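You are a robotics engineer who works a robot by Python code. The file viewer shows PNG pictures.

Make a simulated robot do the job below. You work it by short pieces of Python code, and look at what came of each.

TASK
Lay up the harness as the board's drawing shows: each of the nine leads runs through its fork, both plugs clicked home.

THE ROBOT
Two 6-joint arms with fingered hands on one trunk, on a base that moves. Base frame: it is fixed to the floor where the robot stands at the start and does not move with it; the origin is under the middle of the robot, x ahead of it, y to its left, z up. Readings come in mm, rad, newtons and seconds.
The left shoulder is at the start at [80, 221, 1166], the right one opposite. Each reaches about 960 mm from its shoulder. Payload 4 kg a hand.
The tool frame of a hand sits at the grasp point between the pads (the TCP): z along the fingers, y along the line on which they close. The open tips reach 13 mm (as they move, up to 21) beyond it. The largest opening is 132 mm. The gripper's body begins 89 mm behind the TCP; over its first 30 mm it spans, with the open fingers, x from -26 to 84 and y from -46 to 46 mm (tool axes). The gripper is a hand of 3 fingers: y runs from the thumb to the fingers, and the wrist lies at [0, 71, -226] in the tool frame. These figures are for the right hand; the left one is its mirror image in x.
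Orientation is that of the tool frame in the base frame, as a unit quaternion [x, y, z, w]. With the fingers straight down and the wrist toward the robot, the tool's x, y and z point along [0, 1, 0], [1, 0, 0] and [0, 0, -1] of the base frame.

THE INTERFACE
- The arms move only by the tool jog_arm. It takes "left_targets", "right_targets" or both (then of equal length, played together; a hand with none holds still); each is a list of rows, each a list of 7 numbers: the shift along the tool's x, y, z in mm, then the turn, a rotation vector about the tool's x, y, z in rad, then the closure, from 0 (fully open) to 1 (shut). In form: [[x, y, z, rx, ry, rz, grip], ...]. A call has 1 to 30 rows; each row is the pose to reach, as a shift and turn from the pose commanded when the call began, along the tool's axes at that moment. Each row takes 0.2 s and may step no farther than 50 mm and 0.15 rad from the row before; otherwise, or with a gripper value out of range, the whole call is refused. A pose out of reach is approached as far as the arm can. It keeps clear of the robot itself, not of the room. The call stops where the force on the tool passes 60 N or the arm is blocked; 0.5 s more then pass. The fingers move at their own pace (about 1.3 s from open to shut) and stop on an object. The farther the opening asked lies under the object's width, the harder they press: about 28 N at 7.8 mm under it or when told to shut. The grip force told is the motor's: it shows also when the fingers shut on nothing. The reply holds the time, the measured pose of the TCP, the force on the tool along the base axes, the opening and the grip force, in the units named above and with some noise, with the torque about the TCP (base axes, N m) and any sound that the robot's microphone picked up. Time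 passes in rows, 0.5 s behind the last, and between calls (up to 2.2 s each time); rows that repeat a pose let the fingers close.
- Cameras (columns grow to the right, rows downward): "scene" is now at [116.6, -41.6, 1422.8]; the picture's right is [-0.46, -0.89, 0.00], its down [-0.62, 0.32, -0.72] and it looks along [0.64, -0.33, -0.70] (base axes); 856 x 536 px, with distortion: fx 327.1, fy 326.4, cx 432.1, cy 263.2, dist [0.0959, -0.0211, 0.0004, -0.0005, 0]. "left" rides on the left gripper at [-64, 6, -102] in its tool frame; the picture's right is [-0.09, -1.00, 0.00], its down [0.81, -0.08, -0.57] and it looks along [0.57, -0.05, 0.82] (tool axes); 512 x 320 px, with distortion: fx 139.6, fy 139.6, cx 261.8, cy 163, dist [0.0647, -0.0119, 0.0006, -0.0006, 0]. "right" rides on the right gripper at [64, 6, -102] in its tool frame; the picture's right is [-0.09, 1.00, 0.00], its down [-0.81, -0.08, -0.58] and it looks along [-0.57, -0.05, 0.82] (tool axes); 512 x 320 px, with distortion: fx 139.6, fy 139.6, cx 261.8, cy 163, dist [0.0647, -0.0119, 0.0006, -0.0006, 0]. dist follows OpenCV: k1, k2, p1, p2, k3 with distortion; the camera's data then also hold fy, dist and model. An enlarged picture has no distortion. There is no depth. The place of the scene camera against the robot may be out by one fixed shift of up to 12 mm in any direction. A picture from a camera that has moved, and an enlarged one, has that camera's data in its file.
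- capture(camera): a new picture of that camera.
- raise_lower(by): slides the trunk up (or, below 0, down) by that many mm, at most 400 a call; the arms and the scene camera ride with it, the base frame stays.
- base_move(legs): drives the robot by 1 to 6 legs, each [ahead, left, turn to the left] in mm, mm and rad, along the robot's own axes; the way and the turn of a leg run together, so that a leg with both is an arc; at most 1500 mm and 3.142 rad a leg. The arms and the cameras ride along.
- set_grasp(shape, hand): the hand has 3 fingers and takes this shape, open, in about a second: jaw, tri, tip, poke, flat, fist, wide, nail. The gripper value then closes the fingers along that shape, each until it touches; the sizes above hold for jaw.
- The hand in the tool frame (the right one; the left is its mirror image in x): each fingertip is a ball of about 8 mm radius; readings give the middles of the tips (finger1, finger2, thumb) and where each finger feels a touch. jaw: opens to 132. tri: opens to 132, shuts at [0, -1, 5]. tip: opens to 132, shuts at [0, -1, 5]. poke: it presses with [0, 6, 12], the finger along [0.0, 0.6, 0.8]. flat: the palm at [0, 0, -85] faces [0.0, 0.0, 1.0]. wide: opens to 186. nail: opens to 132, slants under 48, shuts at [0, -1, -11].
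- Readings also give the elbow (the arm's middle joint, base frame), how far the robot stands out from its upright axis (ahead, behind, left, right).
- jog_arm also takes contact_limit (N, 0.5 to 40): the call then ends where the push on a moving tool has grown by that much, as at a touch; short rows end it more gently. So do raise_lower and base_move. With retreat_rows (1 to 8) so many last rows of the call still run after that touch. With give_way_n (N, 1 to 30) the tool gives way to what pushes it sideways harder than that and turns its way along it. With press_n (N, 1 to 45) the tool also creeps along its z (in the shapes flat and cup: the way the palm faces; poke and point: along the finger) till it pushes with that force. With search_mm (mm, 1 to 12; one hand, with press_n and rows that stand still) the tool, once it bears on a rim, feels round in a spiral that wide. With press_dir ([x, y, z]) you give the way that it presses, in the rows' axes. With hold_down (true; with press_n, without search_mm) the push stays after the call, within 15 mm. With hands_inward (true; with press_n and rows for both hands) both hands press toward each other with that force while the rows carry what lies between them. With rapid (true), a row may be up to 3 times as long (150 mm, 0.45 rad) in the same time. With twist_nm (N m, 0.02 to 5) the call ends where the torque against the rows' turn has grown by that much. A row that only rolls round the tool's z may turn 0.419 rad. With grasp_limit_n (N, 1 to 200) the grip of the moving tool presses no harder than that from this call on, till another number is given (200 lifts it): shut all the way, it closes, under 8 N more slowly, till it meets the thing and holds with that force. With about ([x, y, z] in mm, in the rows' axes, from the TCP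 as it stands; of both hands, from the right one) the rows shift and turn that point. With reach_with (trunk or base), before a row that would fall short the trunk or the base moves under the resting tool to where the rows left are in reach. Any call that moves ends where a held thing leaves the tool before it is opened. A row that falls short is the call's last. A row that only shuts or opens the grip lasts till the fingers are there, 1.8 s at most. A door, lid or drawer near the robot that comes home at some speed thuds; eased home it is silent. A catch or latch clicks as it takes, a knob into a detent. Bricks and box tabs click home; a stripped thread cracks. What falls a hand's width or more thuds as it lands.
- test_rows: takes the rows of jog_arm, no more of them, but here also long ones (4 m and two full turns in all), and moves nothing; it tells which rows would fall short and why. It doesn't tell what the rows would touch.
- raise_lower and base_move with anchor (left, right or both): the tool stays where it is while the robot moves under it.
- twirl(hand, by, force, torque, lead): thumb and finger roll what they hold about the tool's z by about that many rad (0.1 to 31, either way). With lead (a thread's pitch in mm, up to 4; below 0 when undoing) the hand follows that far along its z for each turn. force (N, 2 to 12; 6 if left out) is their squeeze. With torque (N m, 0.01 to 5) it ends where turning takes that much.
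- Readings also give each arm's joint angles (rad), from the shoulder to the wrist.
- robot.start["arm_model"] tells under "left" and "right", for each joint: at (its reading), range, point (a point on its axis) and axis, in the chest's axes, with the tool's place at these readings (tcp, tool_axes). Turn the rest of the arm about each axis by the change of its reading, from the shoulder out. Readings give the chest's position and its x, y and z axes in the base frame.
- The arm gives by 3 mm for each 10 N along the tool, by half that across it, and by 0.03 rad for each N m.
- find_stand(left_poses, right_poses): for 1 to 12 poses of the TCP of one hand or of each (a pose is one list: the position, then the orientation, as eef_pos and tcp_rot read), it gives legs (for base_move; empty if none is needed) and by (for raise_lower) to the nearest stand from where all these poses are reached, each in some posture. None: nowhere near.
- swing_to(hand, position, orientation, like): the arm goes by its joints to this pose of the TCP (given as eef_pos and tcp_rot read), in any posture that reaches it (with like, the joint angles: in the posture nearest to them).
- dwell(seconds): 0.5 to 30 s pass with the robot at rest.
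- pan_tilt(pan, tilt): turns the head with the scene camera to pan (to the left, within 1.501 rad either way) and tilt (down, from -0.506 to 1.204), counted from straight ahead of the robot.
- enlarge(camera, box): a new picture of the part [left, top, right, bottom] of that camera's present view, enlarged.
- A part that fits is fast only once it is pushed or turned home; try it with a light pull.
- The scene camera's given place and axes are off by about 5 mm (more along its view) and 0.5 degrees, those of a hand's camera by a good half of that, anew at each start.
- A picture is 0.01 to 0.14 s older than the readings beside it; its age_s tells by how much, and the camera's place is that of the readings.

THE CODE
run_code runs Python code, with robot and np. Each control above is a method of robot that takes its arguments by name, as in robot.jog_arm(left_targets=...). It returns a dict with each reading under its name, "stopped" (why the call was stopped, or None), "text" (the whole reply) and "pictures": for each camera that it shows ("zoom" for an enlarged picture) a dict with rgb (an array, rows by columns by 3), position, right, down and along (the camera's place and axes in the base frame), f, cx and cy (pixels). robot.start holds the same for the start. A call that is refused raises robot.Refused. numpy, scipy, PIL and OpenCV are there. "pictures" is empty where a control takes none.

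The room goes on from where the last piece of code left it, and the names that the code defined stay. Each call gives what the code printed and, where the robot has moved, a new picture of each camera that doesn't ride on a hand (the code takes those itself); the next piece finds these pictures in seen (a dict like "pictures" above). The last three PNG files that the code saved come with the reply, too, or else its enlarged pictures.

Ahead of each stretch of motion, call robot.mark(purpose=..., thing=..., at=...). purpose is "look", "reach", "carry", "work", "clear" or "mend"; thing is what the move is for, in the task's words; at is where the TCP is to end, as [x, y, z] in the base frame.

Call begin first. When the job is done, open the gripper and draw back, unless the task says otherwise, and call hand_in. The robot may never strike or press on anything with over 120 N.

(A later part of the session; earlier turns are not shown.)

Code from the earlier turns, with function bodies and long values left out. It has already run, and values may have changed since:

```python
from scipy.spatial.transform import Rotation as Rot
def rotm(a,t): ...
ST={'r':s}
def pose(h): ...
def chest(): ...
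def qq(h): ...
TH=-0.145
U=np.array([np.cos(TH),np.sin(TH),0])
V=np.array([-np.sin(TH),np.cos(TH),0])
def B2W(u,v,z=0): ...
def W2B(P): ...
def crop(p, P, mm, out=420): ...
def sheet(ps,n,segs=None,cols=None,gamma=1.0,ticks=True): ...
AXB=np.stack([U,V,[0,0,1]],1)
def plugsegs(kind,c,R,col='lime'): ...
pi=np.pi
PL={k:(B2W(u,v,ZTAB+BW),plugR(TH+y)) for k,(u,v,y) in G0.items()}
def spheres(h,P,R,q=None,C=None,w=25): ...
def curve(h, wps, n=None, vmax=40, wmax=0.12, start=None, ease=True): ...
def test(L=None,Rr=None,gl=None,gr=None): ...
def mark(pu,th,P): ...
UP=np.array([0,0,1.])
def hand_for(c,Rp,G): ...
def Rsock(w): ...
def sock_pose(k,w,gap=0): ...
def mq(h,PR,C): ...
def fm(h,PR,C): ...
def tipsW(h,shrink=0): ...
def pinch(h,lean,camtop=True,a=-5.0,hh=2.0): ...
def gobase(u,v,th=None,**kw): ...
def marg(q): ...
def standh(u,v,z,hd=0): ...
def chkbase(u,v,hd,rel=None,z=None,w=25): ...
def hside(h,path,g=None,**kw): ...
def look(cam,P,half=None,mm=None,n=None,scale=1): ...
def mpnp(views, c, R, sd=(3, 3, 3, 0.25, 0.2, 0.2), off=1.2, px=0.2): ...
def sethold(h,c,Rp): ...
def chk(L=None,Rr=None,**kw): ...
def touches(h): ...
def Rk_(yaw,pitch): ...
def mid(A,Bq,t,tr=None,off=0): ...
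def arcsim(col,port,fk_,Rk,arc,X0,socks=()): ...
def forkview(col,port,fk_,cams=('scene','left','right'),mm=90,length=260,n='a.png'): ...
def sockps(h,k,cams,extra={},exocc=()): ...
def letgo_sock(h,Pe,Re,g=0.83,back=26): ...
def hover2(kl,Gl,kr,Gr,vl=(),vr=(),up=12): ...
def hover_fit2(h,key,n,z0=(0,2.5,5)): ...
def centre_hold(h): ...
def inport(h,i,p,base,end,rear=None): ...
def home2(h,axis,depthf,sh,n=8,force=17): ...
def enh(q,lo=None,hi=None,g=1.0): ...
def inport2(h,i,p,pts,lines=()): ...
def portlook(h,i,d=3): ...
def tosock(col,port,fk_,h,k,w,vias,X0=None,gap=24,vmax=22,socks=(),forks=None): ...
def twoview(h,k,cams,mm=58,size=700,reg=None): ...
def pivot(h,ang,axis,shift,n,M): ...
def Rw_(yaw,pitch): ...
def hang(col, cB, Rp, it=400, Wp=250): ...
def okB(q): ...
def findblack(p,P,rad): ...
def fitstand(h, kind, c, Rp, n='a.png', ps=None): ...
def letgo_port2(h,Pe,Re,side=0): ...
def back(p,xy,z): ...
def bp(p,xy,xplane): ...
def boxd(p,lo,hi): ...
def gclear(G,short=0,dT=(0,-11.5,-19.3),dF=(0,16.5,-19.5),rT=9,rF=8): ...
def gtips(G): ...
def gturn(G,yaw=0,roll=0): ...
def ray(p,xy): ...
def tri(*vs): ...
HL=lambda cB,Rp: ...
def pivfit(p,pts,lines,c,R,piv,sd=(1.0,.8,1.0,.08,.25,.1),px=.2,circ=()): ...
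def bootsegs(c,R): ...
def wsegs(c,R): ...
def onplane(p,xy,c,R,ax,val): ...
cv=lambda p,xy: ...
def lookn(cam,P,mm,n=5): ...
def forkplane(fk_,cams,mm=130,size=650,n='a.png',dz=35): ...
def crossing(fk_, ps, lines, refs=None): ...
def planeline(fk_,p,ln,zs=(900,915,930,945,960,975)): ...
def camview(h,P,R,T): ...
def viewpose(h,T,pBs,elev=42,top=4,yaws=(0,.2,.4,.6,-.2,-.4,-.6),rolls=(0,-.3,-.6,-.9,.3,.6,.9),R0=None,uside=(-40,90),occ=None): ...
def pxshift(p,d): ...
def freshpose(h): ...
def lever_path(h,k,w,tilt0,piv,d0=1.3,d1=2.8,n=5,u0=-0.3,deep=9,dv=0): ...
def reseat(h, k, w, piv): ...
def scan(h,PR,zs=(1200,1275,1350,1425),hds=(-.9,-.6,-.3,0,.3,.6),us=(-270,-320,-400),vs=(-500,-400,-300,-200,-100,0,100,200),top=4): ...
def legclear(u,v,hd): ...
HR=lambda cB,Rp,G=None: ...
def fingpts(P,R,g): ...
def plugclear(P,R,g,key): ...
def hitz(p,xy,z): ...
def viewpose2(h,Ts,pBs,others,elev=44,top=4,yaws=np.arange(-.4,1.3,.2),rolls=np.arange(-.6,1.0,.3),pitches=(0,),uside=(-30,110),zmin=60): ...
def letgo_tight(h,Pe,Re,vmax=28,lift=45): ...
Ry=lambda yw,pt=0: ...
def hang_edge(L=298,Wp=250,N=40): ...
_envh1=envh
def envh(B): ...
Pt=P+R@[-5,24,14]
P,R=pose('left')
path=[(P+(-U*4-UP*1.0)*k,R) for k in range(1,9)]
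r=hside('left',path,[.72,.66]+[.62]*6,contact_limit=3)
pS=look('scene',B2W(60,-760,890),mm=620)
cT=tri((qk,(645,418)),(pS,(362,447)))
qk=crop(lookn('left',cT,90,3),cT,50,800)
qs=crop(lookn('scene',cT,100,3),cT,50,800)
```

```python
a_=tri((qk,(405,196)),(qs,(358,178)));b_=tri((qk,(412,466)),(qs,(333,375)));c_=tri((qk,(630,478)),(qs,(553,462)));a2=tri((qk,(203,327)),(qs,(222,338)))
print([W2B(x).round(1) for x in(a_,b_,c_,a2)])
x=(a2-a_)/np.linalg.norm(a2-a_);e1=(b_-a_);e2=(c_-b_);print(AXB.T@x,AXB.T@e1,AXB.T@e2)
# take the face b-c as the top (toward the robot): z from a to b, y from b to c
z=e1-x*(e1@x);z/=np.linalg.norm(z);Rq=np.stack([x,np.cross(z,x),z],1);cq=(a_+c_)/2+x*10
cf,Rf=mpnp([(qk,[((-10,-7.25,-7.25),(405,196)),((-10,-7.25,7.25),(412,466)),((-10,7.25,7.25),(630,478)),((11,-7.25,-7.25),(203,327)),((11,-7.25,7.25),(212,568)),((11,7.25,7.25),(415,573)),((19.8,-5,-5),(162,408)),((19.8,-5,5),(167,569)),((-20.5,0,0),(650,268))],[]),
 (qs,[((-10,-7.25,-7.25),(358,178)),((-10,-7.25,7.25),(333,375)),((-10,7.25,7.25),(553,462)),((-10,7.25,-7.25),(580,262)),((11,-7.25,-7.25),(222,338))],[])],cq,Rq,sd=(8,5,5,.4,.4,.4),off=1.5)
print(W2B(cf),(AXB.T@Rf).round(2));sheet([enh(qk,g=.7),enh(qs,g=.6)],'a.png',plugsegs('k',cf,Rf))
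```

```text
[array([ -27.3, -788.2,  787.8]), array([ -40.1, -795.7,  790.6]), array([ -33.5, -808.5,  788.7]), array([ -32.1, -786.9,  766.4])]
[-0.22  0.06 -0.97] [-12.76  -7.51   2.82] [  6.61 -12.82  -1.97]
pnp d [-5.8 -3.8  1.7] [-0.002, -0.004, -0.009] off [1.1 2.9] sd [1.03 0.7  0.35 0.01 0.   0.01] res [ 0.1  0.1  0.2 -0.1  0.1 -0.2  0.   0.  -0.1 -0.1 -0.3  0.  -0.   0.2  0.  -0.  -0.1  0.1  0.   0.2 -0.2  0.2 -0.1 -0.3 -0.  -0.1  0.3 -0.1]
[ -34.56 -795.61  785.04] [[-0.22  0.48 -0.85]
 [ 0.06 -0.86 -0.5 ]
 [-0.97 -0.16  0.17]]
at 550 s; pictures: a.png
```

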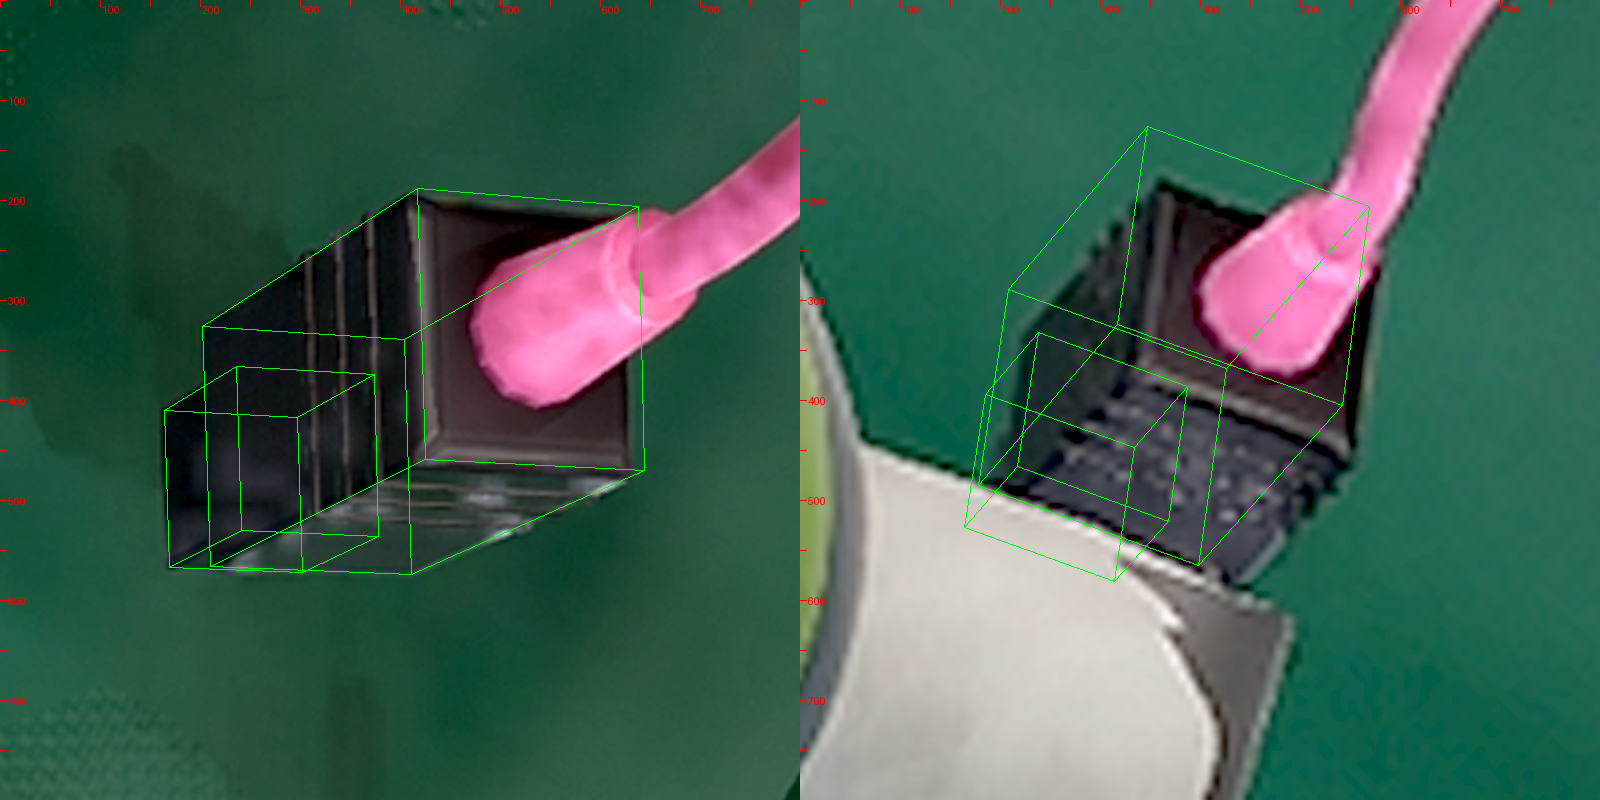

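```python
cH=cf-UP*1.5+U*.7-V*.7;RH=Rf.copy()
def gfix(h,lean,camtop,a,zT):
    G=pinch(h,lean,camtop,a=a,hh=2.0);t,Rh,fx=G;CLs=np.array([(0.1,-9.7,2.7),(fx,13.5,5.0),(-fx,0,1)]);tp=t+CLs@Rh.T
    t=t+[a-(tp[0,0]+tp[1,0])/2,-(tp[0,1]+tp[1,1])/2+.3*np.sign(tp[0,1]),zT-(tp[0,2]+tp[1,2])/2];print((t+CLs@Rh.T).round(1).tolist());return t,Rh,fx
def edgeclear(P,R,g,h='left'):
    sx=1 if h=='right' else -1;S=fingpts(P,R,g)+spheres(h,P,R)[4:];B_=np.array([W2B(x) for x,_ in S]);rr=np.array([r_ for _,r_ in S])
    return round(float(min((boxd(B_,np.array([-22,-1200,815]),np.array([700,0,853]))-rr).min(),(boxd(B_,np.array([0,-1070,853]),np.array([430,-490,871.3]))-rr).min())),1)
for lean in(.9,1.0,1.1):
    G=gfix('left',lean,False,-5.5,2.0);PR=hand_for(cH,RH,G);print(lean,fm('left',PR,chest()),edgeclear(*PR,.85),'socket',fm('left',hand_for(*sock_pose('J6',-U),G),chest()),fm('left',hand_for(B2W(52,-858,900),Rsock(-U)@rotm([0,1,0],.15),G),chest()))
print(qq('left'))
```

```text
[[-5.1, 13.4, 2.5], [-5.9, -12.8, 1.5], [2.5, 9.7, 15.4]]
0.9 0.04 [-1.0, 0.5, 0.5, 2.6, 0.2, -0.2] -12.0 socket 0.39 [-0.9, 0.4, 0.9, -2.2, 0.5, -1.9] 0.29 [-0.9, 0.4, 0.9, -1.8, 0.4, -2.3]
[[-5.2, 13.4, 2.6], [-5.8, -12.8, 1.4], [1.2, 9.7, 16.2]]
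1.0 -0.08 [-1.0, 0.6, 0.5, 2.9, 0.3, -0.5] -12.0 socket 0.47 [-0.9, 0.5, 0.9, -2.3, 0.6, -1.7] 0.35 [-0.9, 0.4, 0.9, -2.1, 0.5, -2.0]
[[-5.2, 13.4, 2.6], [-5.8, -12.8, 1.4], [-0.3, 9.7, 16.8]]
1.1 -0.28 [-1.0, 0.6, 0.3, -3.1, 0.3, -0.6] -12.0 socket 0.49 [-0.9, 0.5, 0.8, -2.4, 0.7, -1.6] 0.43 [-0.9, 0.5, 0.9, -2.2, 0.6, -1.8]
[-0.69  0.11  0.    1.33 -2.32  0.96 -1.71]
at 550 s; pictures: none, as the robot has not moved
```

```python
G=gfix('left',1.1,False,-5.5,2.0);PR=hand_for(cH,RH,G);S=fingpts(*PR,.85)+spheres('left',*PR)[4:]
print([(W2B(x).round().astype(int).tolist(),round(r_)) for x,r_ in S[0:48:8]+S[15:48:16]+S[48:]])
Pe=B2W(-10,-800,845);a=crop(look('scene',Pe,mm=260),Pe,160,700);b=crop(look('left',Pe,mm=300),Pe,160,700)
sg=[(B2W(u,-900,z),B2W(u,-700,z),cl) for u,z,cl in((0,871.3,'red'),(0,853,'orange'),(-10,853,'lime'),(-20,853,'cyan'),(-10,823,'yellow'))]
sheet([a,b],'a.png',sg)
```

```text
[[-5.2, 13.4, 2.6], [-5.8, -12.8, 1.4], [-0.3, 9.7, 16.8]]
[([-21, -814, 785], 9), ([-15, -828, 802], 10), ([-57, -801, 783], 8), ([-72, -800, 804], 10), ([-43, -784, 792], 8), ([-58, -782, 813], 10), ([-8, -845, 827], 12), ([-83, -804, 830], 11), ([-69, -787, 839], 11), ([-71, -826, 885], 28), ([-31, -855, 880], 28), ([-65, -849, 921], 45), ([-99, -844, 966], 45), ([-126, -843, 1006], 52), ([-20, -792, 913], 22), ([-35, -813, 912], 18)]
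at 550 s; pictures: a.png
```

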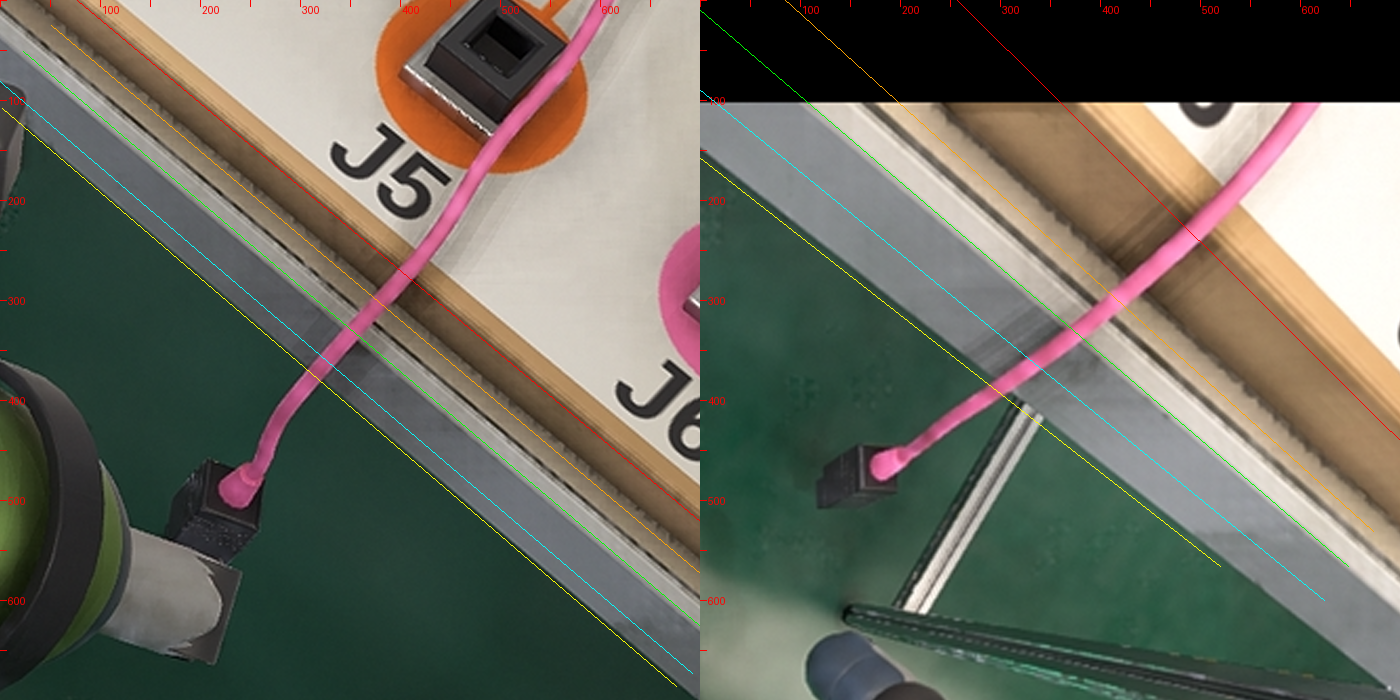

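```python
def edgeclear(P,R,g,h='left'):
    S=fingpts(P,R,g)+spheres(h,P,R)[4:];B_=np.array([W2B(x) for x,_ in S]);rr=np.array([r_ for _,r_ in S])
    d=np.minimum(boxd(B_,np.array([-11,-1200,822]),np.array([700,0,853])),boxd(B_,np.array([0,-1070,853]),np.array([430,-490,871.3])))-rr;return round(float(d.min()),1),int(d.argmin())
def envh(B):
    h=_envh1(B);return np.where((B[:,0]>-11)&(B[:,0]<=0)&(B[:,1]>-1185),np.maximum(h,853),h)
for h in('right','left'):
  for lean in(.75,.85,.95):
    G=gfix(h,lean,False,-6.5,2.5);PR=hand_for(cH,RH,G);print(h,lean,fm(h,PR,chest()),edgeclear(*PR,.85,h),'socket',fm(h,hand_for(*sock_pose('J6',-U),G),chest()),fm(h,hand_for(B2W(52,-858,900),Rsock(-U)@rotm([0,1,0],.15),G),chest()))
```

```text
[[-6.1, -13.4, 2.9], [-6.9, 12.8, 2.1], [3.5, -9.8, 14.6]]
right 0.75 0.08 [0.2, -0.3, 1.4, 1.6, -0.5, 0.7] (24.9, 26) socket -0.03 [0.1, -0.3, 1.7, -0.7, -0.3, 3.0] 0.10 [-0.0, -0.3, 1.6, -1.7, -0.2, -2.3]
[[-6.1, -13.4, 2.9], [-6.9, 12.8, 2.1], [2.3, -9.8, 15.6]]
right 0.85 0.10 [0.2, -0.3, 1.5, 1.3, -0.6, 1.0] (22.0, 27) socket 0.06 [0.1, -0.3, 1.8, -0.3, -0.4, 2.7] 0.06 [0.0, -0.3, 1.7, -1.0, -0.2, -2.9]
[[-6.2, -13.4, 3.0], [-6.8, 12.8, 2.0], [0.9, -9.8, 16.4]]
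right 0.95 0.13 [0.2, -0.3, 1.5, 1.1, -0.7, 1.3] (18.8, 27) socket 0.09 [0.1, -0.3, 1.8, -0.1, -0.5, 2.5] 0.08 [0.1, -0.3, 1.8, -0.5, -0.3, 2.8]
[[-6.0, 13.4, 3.0], [-7.0, -12.8, 2.0], [3.5, 9.7, 14.6]]
left 0.75 0.02 [-1.0, 0.5, 0.5, 1.5, 0.2, 0.9] (-0.3, 15) socket 0.30 [-0.9, 0.4, 0.9, -1.8, 0.4, -2.3] 0.14 [-0.9, 0.4, 0.8, -1.3, 0.4, -2.9]
[[-6.1, 13.4, 3.0], [-6.9, -12.8, 2.0], [2.2, 9.7, 15.5]]
left 0.85 0.02 [-1.0, 0.5, 0.5, 2.3, 0.2, 0.1] (-4.3, 15) socket 0.36 [-0.9, 0.4, 0.9, -2.1, 0.5, -2.0] 0.28 [-0.9, 0.4, 0.9, -1.7, 0.4, -2.5]
[[-6.1, 13.4, 3.0], [-6.9, -12.8, 2.0], [0.9, 9.7, 16.3]]
left 0.95 0.05 [-1.0, 0.5, 0.5, 2.8, 0.2, -0.4] (-8.3, 15) socket 0.43 [-0.9, 0.5, 0.9, -2.2, 0.6, -1.8] 0.32 [-0.9, 0.4, 0.9, -2.0, 0.5, -2.1]
at 550 s; pictures: none, as the robot has not moved
```

```python
GK2=gfix('right',.88,False,-6.5,2.3);Hg=hand_for(cH,RH,GK2)
itR=[('right',Hg),('right',hand_for(*sock_pose('J6',-U),GK2)),('right',hand_for(B2W(52,-858,900),Rsock(-U)@rotm([0,1,0],.15),GK2)),('right',hand_for(B2W(-50,-810,930),Rk_(.2,1.1),GK2))]
out=[]
for z in(1500,1420):
  for hd in(-.2,0,.2,.4,.6,.8):
    for u in(-560,-600,-640,-680):
      for v in(-700,-760,-820,-880,-940):
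        C=standh(u,v,z,hd);m=[marg(mq(h,PR,C)) for h,PR in itR];out.append((round(float(min(m)),2),u,v,z,hd,np.round(m,2).tolist()))
out.sort(key=lambda a:-a[0]);[print(o) for o in out[:8]];print();[print(o) for o in [o for o in out if o[3]==1500][:8]]
C=standh(*[o for o in out if o[3]==1500][0][1:5]);print([fm(h,PR,C) for h,PR in itR])
```

```text
[[-6.2, -13.4, 2.7], [-6.8, 12.8, 1.9], [1.9, -9.8, 15.6]]
(0.5, -680, -700, 1420, 0, [0.68, 0.64, 0.5, 0.55])
(0.49, -600, -700, 1420, -0.2, [0.57, 0.55, 0.49, 0.54])
(0.48, -640, -700, 1420, -0.2, [0.7, 0.63, 0.48, 0.57])
(0.47, -640, -700, 1420, 0, [0.55, 0.53, 0.47, 0.52])
(0.46, -680, -700, 1420, 0.2, [0.55, 0.52, 0.46, 0.49])
(0.45, -680, -700, 1420, -0.2, [0.53, 0.59, 0.45, 0.61])
(0.44, -560, -700, 1420, -0.2, [0.45, 0.44, 0.44, 0.52])
(0.44, -680, -760, 1420, 0.2, [0.55, 0.54, 0.44, 0.57])

(0.43, -680, -700, 1500, 0.2, [0.55, 0.54, 0.43, 0.53])
(0.39, -600, -700, 1500, 0, [0.53, 0.44, 0.39, 0.44])
(0.39, -680, -700, 1500, 0.4, [0.54, 0.44, 0.39, 0.43])
(0.38, -640, -700, 1500, 0, [0.54, 0.5, 0.38, 0.54])
(0.38, -640, -700, 1500, 0.2, [0.52, 0.43, 0.38, 0.43])
(0.36, -560, -700, 1500, -0.2, [0.55, 0.46, 0.36, 0.52])
(0.36, -600, -700, 1500, -0.2, [0.51, 0.48, 0.36, 0.56])
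(0.36, -680, -760, 1500, 0.4, [0.53, 0.44, 0.36, 0.44])
['0.55 [0.3, 0.3, 0.8, 1.2, -1.2, 0.8]', '0.54 [0.2, 0.2, 1.3, 0.9, -0.7, 1.3]', '0.43 [0.2, 0.1, 1.3, 1.2, -0.6, 1.0]', '0.53 [0.1, 0.1, 1.6, 0.6, -1.3, 1.8]']
at 550 s; pictures: none, as the robot has not moved
```

```python
out=[]
for hd in(.4,.5,.6,.7):
    for u in(-620,-660,-700,-740):
      for v in(-680,-720,-760,-800,-840):
        C=standh(u,v,1500,hd);m=[marg(mq(h,PR,C)) for h,PR in itR];out.append((round(float(min(m)),2),u,v,hd,np.round(m,2).tolist()))
out.sort(key=lambda a:-a[0])
for hd in(.4,.5,.6,.7): print([o for o in out if o[3]==hd][:2])
SR=(-680,-750,1500,.5);CR=standh(*SR);print([fm(h,PR,CR) for h,PR in itR]);print(chkbase(SR[0],SR[1],SR[3]))
```

```text
[(0.45, -700, -680, 0.4, [0.61, 0.5, 0.45, 0.48]), (0.45, -700, -720, 0.4, [0.6, 0.49, 0.45, 0.48])]
[(0.48, -740, -720, 0.5, [0.5, 0.56, 0.48, 0.55]), (0.46, -740, -680, 0.5, [0.46, 0.57, 0.53, 0.55])]
[(0.49, -740, -680, 0.6, [0.52, 0.54, 0.49, 0.51]), (0.48, -740, -720, 0.6, [0.57, 0.52, 0.48, 0.51])]
[(0.47, -740, -680, 0.7, [0.56, 0.52, 0.47, 0.49]), (0.45, -740, -720, 0.7, [0.61, 0.49, 0.45, 0.47])]
['0.48 [0.6, 0.1, 1.1, 1.2, -1.2, 0.8]', '0.39 [0.5, 0.0, 1.5, 0.9, -0.7, 1.3]', '0.35 [0.5, -0.0, 1.5, 1.1, -0.6, 1.0]', '0.39 [0.4, 0.0, 1.8, 0.6, -1.3, 1.8]']
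base way {'left': (835, 0, 0.54, [-214.0, -681.0, 850.0]), 'right': (69, 4, 0.23, [-24.0, -1043.0, 1020.0])}
True
at 550 s; pictures: none, as the robot has not moved
```

```python
SR=(-715,-730,1500,.68);CR=standh(*SR);print([fm(h,PR,CR) for h,PR in itR])
if chkbase(SR[0],SR[1],SR[3]):
    mark('mend','pink black plug',Hg[0]);gobase(SR[0],SR[1],TH+SR[3])
    Pg,Rg_=Hg;back=(Rg_[:,2]*.8-RH[:,2]*.6);back/=np.linalg.norm(back);print((AXB.T@back).round(2))
    P,R=pose('right');path=curve('right',[((P+Pg)/2-U*75+UP*20,mid((P,R),Hg,.6)[1]),(Pg-back*65,Rg_),(Pg-back*28,Rg_)],vmax=26)
    print(len(path),[edgeclear(*p_,.83,'right')[0] for p_ in path]);print(chk(None,path),test(None,path,None,.83))
```

```text
['0.53 [0.9, 0.1, 1.0, 1.1, -1.3, 0.8]', '0.43 [0.8, 0.0, 1.5, 1.0, -0.8, 1.2]', '0.38 [0.8, -0.0, 1.4, 1.2, -0.7, 0.9]', '0.41 [0.7, 0.0, 1.7, 0.7, -1.4, 1.7]']
base way {'left': (835, 0, 0.54, [-269.0, -579.0, 850.0]), 'right': (71, 3, 0.23, [-17.0, -901.0, 1020.0])}
t 553.0 stopped  []
  left [-270.7 -579.4  851.3] F(uvz) [ 0.   0.  -0.2] w 50.2 g 0.1
  right [ -18.  -901.2 1022.1] F(uvz) [ 0.7 -0.3  0. ] w 22.4 g 0.0
base [-715.36 -731.86] 0.685
[ 0.66  0.42 -0.62]
11 [126.3, 118.7, 113.8, 110.7, 99.6, 84.8, 66.5, 56.8, 49.4, 39.2, 31.1]
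right 11 rows; joint margin 0.23@4 jump 0.13 clear tips 790@10 fingers 817 body 861 cam 903 arm 968 q_end [ 0.91  0.08  0.    1.16  1.11 -1.35  0.82]
arm-arm 221@9
test: every row is in reach
True True
at 553 s; pictures: scene
```

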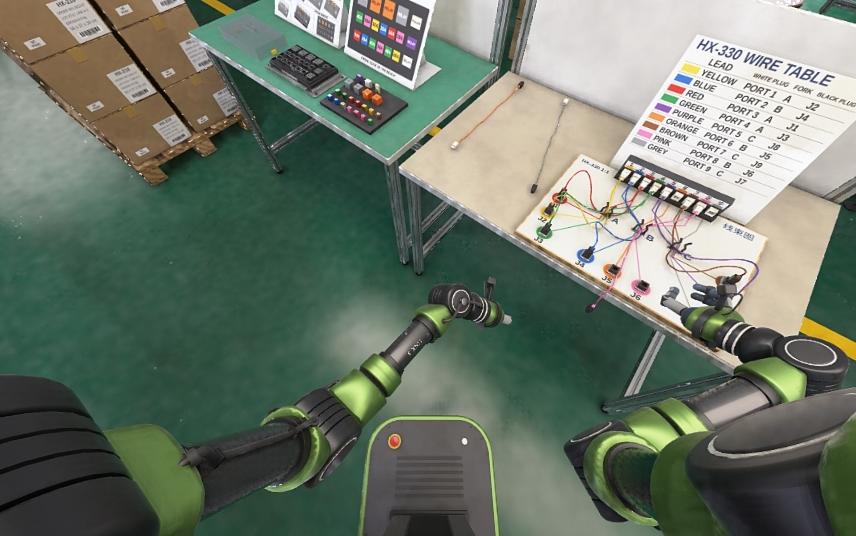

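```python
hside('right',path,.82)
qk=crop(lookn('right',cH,90,3),cH,50,800);qs=crop(lookn('scene',cH,110,3),cH,50,800);ql=crop(lookn('left',cH,110,3),cH,50,800)
sheet([enh(qk,g=.7),enh(qs,g=.6)],'a.png');sheet([enh(qk,g=.7),enh(qs,g=.6),enh(ql,g=.6)],'b.png',plugsegs('k',cH,RH))
```

```text
t 556.4 stopped  []
  right [ -59.4 -809.   807.4] F(uvz) [-0.3 -0.1  0.2] w 23.2 g 0.1 miss [ 0.8 -0.7 -1.7] 0.004
at 556 s; pictures: scene, a.png
```

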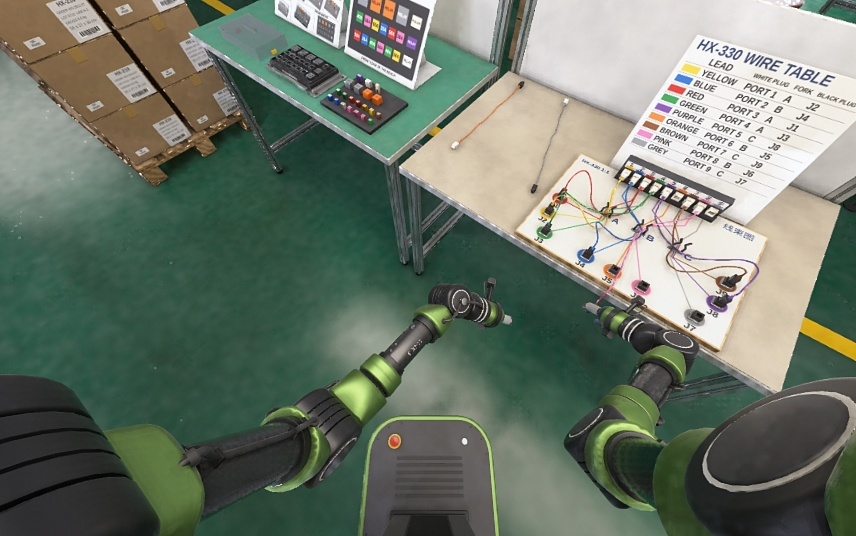

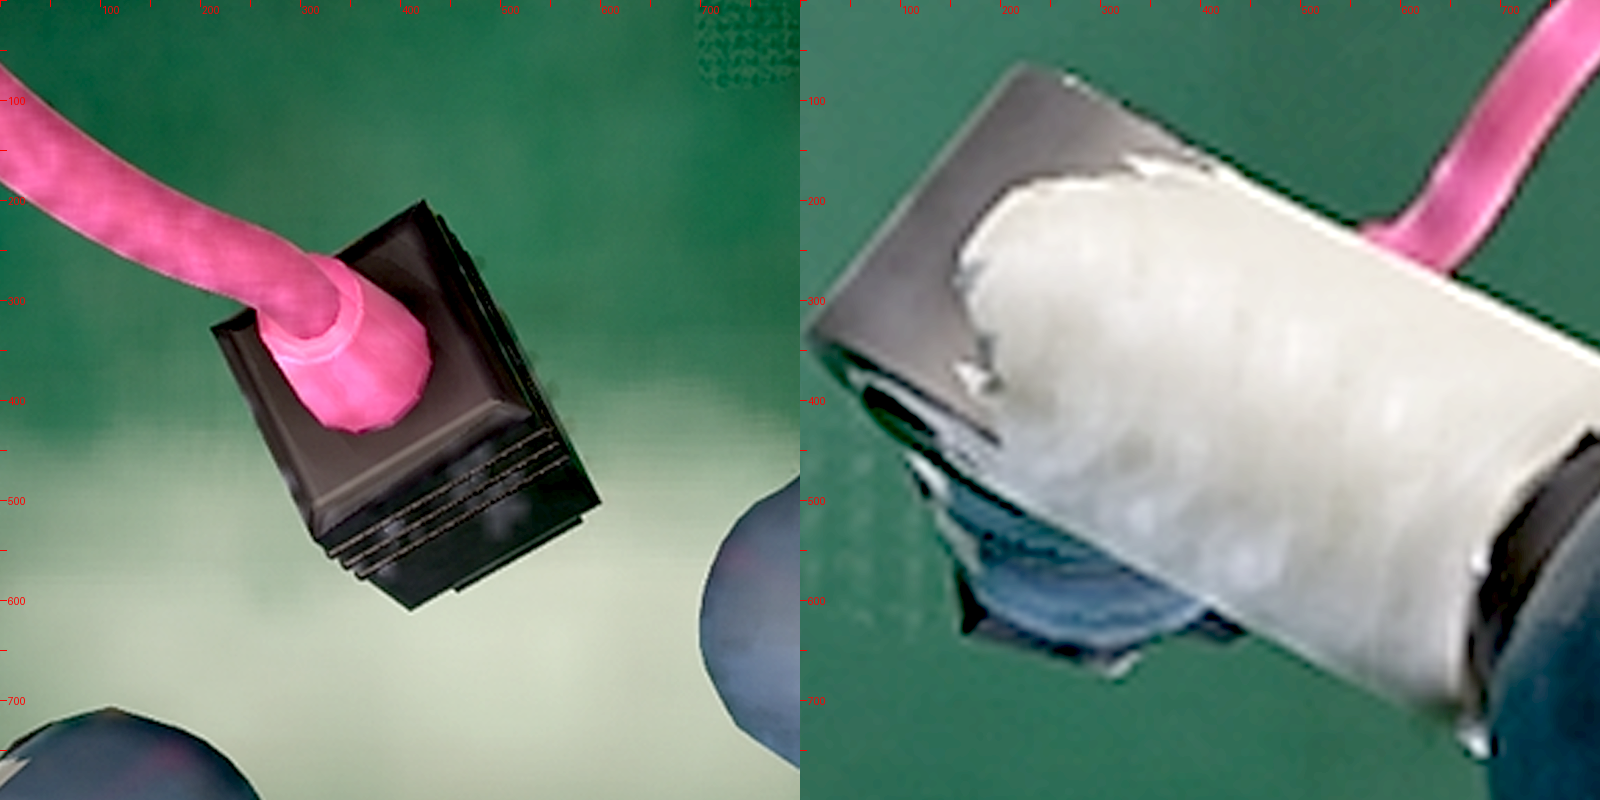

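```python
import inspect
pts=[((-10,-7.25,-7.25),(211,328)),((-10,7.25,-7.25),(424,199)),((-10,-7.25,7.25),(314,540)),((-10,7.25,7.25),(533,412)),((11,-7.25,7.25),(411,611)),((11,7.25,7.25),(602,502)),((19.8,-5,5),(457,591)),((19.8,5,5),(583,521))]
c2,R2=mpnp([(qk,pts,[])],cH,RH,sd=(1.5,3,3,.25,.1,.1))
print(W2B(cH),W2B(c2),(AXB.T@R2).round(2) if AXB.shape==(3,3) else '')
q2=crop(look('right',c2,mm=110),c2,60,700)
ql=crop(look('left',c2,mm=200),c2,120,700)
qs=crop(look('scene',c2,mm=200),c2,120,700)
sheet([enh(qk,g=.6),enh(q2,g=.6)],'a.png',plugsegs('k',c2,R2))
sheet([enh(ql,g=.6),enh(qs,g=.6)],'b.png',plugsegs('k',c2,R2))
print(W2B(ql['position']),W2B(qs['position']),W2B(q2['position']))
```

```text
pnp d [-0.2  0.4  1.6] [0.0, 0.007, -0.021] off [] sd [0.78 0.13 0.31 0.01 0.01 0.01] res [-0.  -0.  -0.1 -0.   0.1 -0.   0.   0.1  0.  -0.1 -0.   0.   0.1  0.  -0.1  0. ]
[ -33.86 -796.31  783.54] [ -35.   -797.44  783.98] [[-0.23  0.47 -0.85]
 [ 0.08 -0.86 -0.5 ]
 [-0.97 -0.18  0.16]]
[-256.01 -552.8   968.03] [-623.62 -660.2  1714.86] [ -42.08 -846.39  916.26]
at 556 s; pictures: a.png, b.png
```

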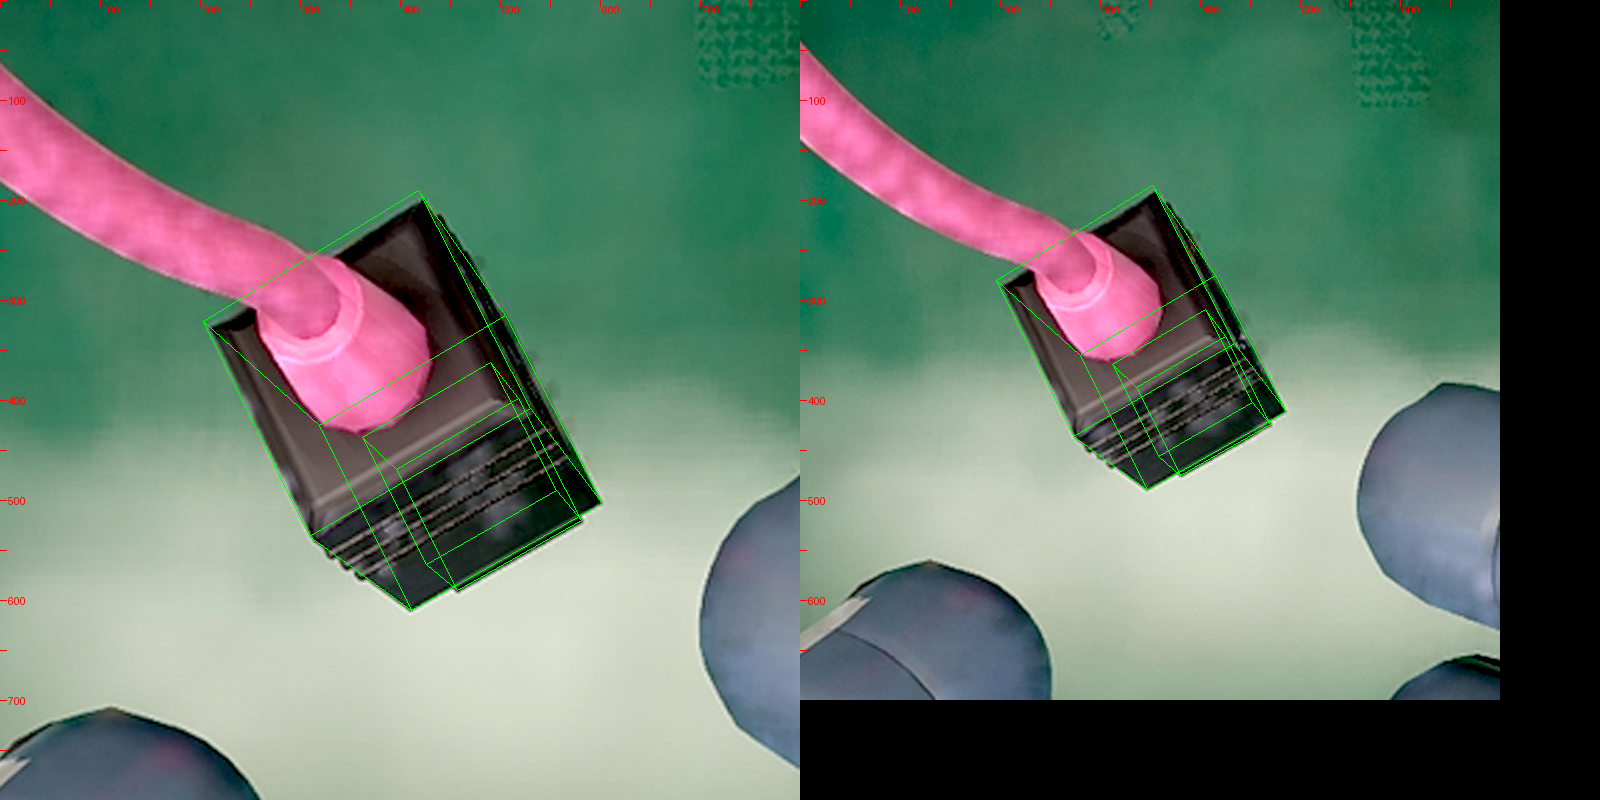

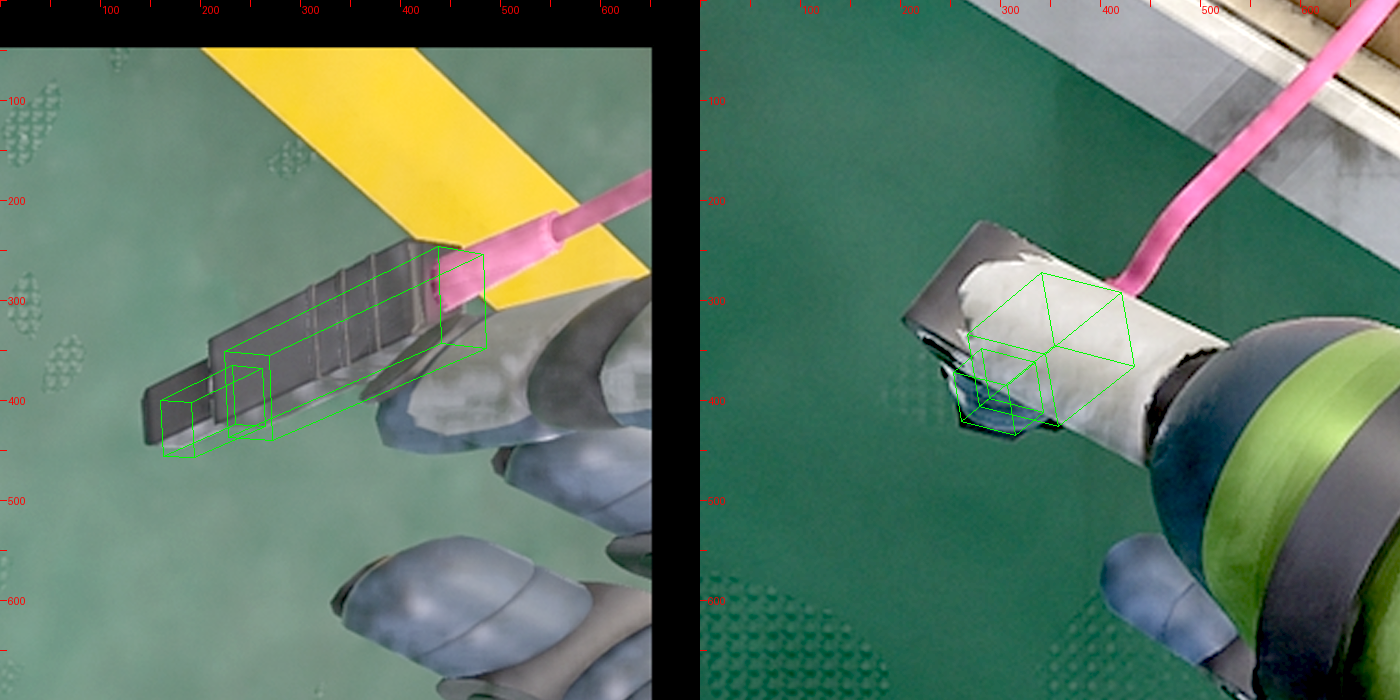

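```python
def ballsegs(p,C,r,col='cyan',n=28):
    d=C-p['position'];d/=np.linalg.norm(d);a=np.cross(d,[0,0,1.]);a/=np.linalg.norm(a);b=np.cross(d,a);t=np.linspace(0,2*pi,n+1)
    Q=[C+r*(a*np.cos(x)+b*np.sin(x)) for x in t];return [(Q[i],Q[i+1],col) for i in range(n)]
ql2=crop(look('left',c2,mm=200),c2+UP*12,130,1100)
sg=plugsegs('k',c2,R2)
for t,r_ in tipsW('right'): sg+=ballsegs(ql2,t,8)
sheet([enh(ql2,g=.7)],'a.png',sg)
sg=[]
q3=crop(look('right',c2,mm=150),c2,100,900)
for t,r_ in tipsW('right'): sg+=ballsegs(q3,t,8)
sheet([enh(q3,g=.7)],'b.png',sg+plugsegs('k',c2,R2))
print(ST['r']['right_fingertips'],ST['r']['right_opening'] if 'right_opening' in ST['r'] else [k for k in ST['r']])
```

```text
[[11.8, 20.1, 5.5], [-11.9, 20.5, 4.5], [0.5, -20.9, 4.2]] ['stopped', 'text', 't', 'left_eef_pos', 'left_tcp_rot', 'left_contact_force', 'left_ft_torque', 'left_grip_width', 'left_grasp_force', 'left_shape', 'left_fingertips', 'left_joint angles', 'left_elbow', 'right_eef_pos', 'right_tcp_rot', 'right_contact_force', 'right_ft_torque', 'right_grip_width', 'right_grasp_force', 'right_shape', 'right_fingertips', 'right_joint angles', 'right_elbow', 'trunk travel left (down, up)', 'robot x, y, heading', 'stands out', 'chest position', 'chest axes', 'head pan, tilt', 'pictures', 'arm_model', "left joints allow a turn about the tool's z of", "right joints allow a turn about the tool's z of", 'stopped in row 10 (right hand)', 'left_mean force', 'right_mean force', 'right_touch', 'left_touch', 'stopped in row 7 (left hand)', 'stopped in row 12 (left hand)', 'stopped in row 15 (left hand)', 'heard', 'right hand out of reach, approached as far as the arm can', 'stopped in row 15 (right hand)', 'stopped in row 6 (left hand)', 'stopped in row 5 (left hand)', 'stopped in row 9 (right hand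)', 'stopped in row 12 (right hand)', 'stopped in row 8 (left hand)', 'stopped in row 6 (right hand)', 'stopped in row 11 (left hand)', 'stopped in row 11 (right hand)', 'stopped in row 10 (left hand)', 'stopped in row 7 (right hand)', 'stopped in row 13 (right hand)', 'stopped in row 9 (left hand)', 'stopped in leg 1', 'stopped in row 17 (right hand)']
at 556 s; pictures: a.png, b.png
```

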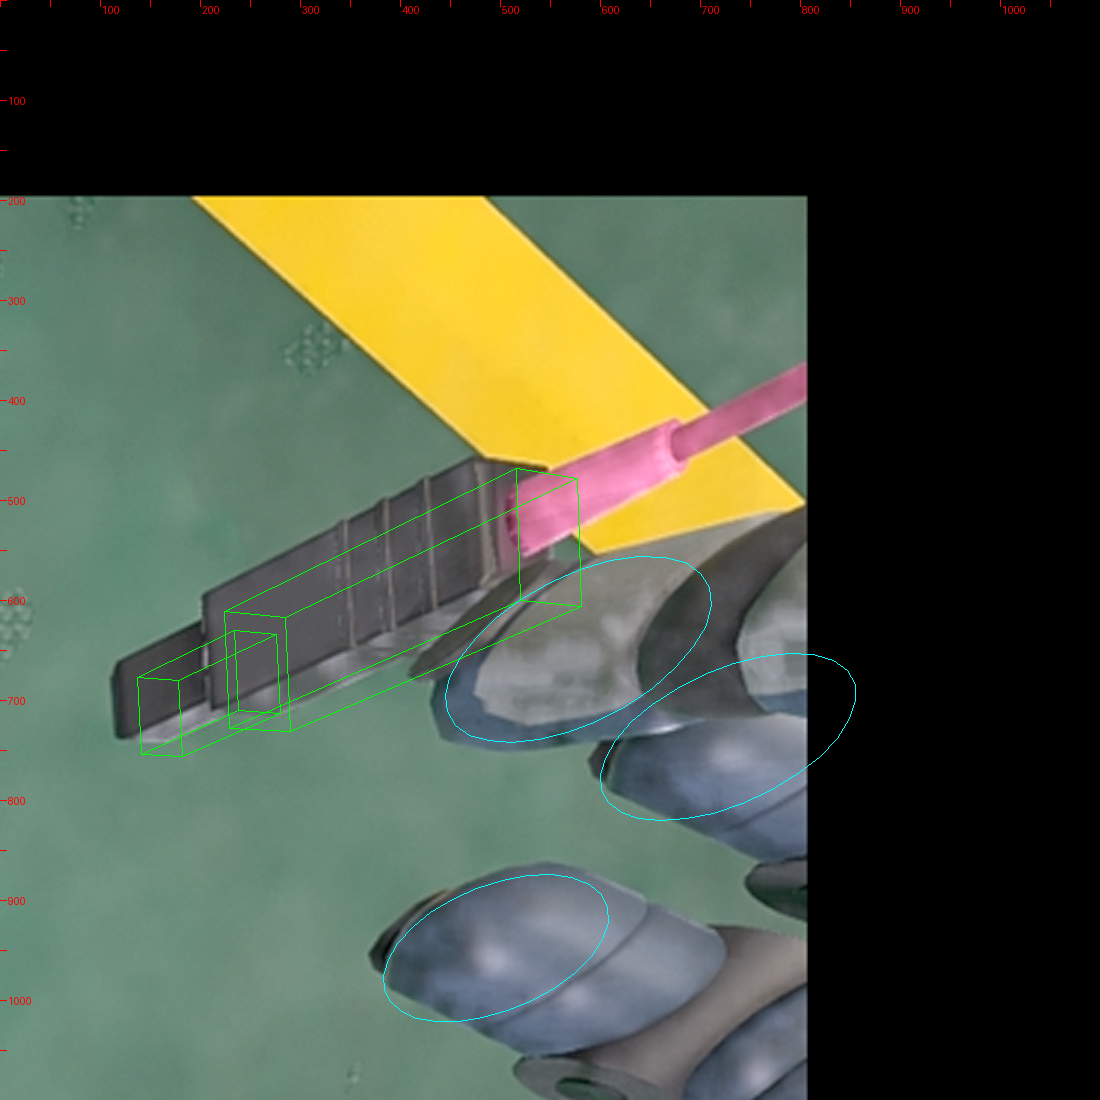

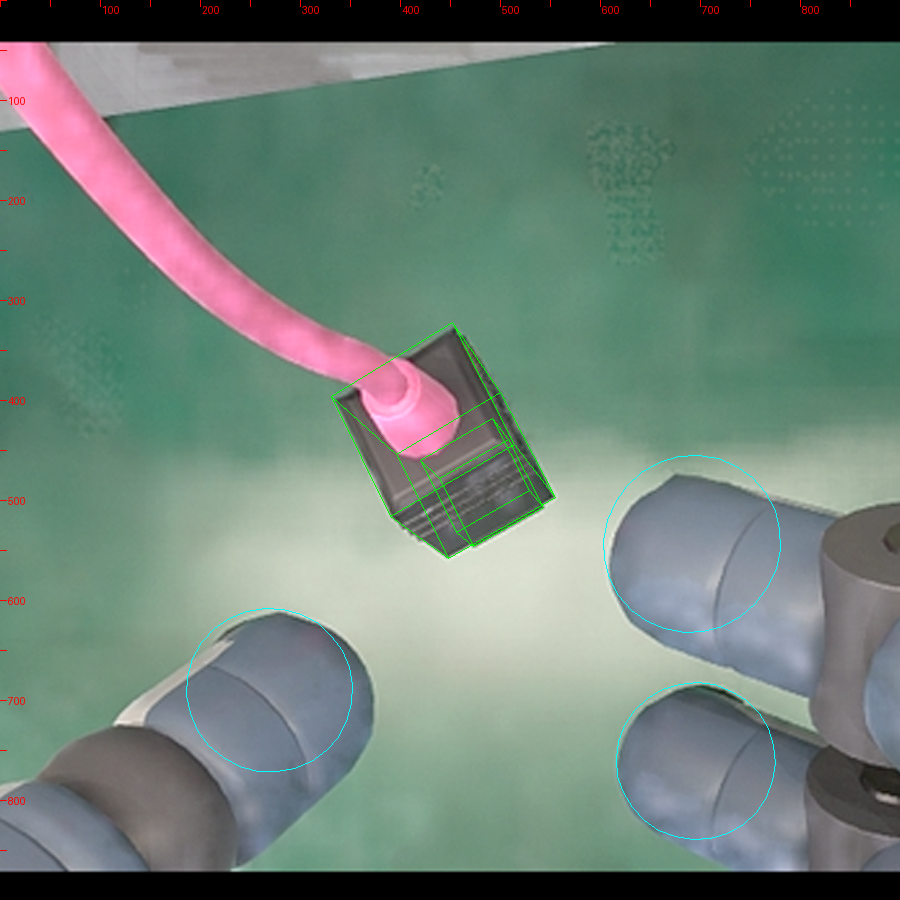

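```python
d=c2-q2['position'];d/=np.linalg.norm(d);cH,RH=c2+d*1.2,R2
Hg=hand_for(cH,RH,GK2);P,R=pose('right');print(W2B(P),W2B(Hg[0]),RH.T@(Hg[0]-P),Rot.from_matrix(R.T@Hg[1]).magnitude(),edgeclear(*Hg,.86,'right'))
PL[('pink','k')]=(cH,RH)
path=curve('right',[Hg],vmax=6)
print(len(path),[plugclear(*x,.84,('pink','k')) for x in path])
print(list(PL.keys()))
```

```text
[ -59.43 -808.99  807.43] [ -42.75 -797.38  791.03] [ 13.05   0.83 -22.6 ] 0.023060366629020508 (22.4, 53)
5 [9.5, 6.2, 3.0, 1.9, 2.1]
[('green', 'w'), ('green', 'k'), ('orange', 'k'), ('orange', 'w'), ('pink', 'w'), ('pink', 'k'), ('purple', 'w'), ('purple', 'k'), ('red', 'w'), ('red', 'k'), ('grey', 'w'), ('grey', 'k'), ('brown', 'k'), ('brown', 'w'), ('blue', 'w'), ('blue', 'k'), ('yellow', 'w'), ('yellow', 'k')]
at 556 s; pictures: none, as the robot has not moved
```

```python
mark('mend','pink lead, black plug',Hg[0])
path=curve('right',[Hg],vmax=6)
r=hside('right',path+[Hg]*4,[.82,.82,.825,.83,.84,.87,.92,1,1],grasp_limit_n=22)
sethold('right',cH,RH);touches('right')
qk=crop(look('right',cH,mm=100),cH,50,800);ql=crop(look('left',cH,mm=200),cH,130,800)
sheet([enh(qk,g=.6),enh(ql,g=.7)],'a.png',plugsegs('k',cH,RH));sheet([enh(qk,g=.6)],'b.png')
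```

```text
t 559.2 stopped  ['right_mean force: [-0.17, -0.02, 0.07]', 'right_touch: [[9.8, 9.4, 4.7], -, [1.9, -3.3, 2.5]]']
  right [ -42.  -796.8  792.1] F(uvz) [-0.1  0.4  0.1] w 11.0 g 21.7 miss [0.7 0.5 1.1] 0.005
tips [[-8.5, 13.7, 2.0], [-0.2, -9.1, 14.7], [-9.0, -14.0, 3.9]]
right contacts on plug [[-7.8, 7.8, 1.2], [-7.3, -7.2, 3.3]]
at 559 s; pictures: scene, a.png, b.png
```

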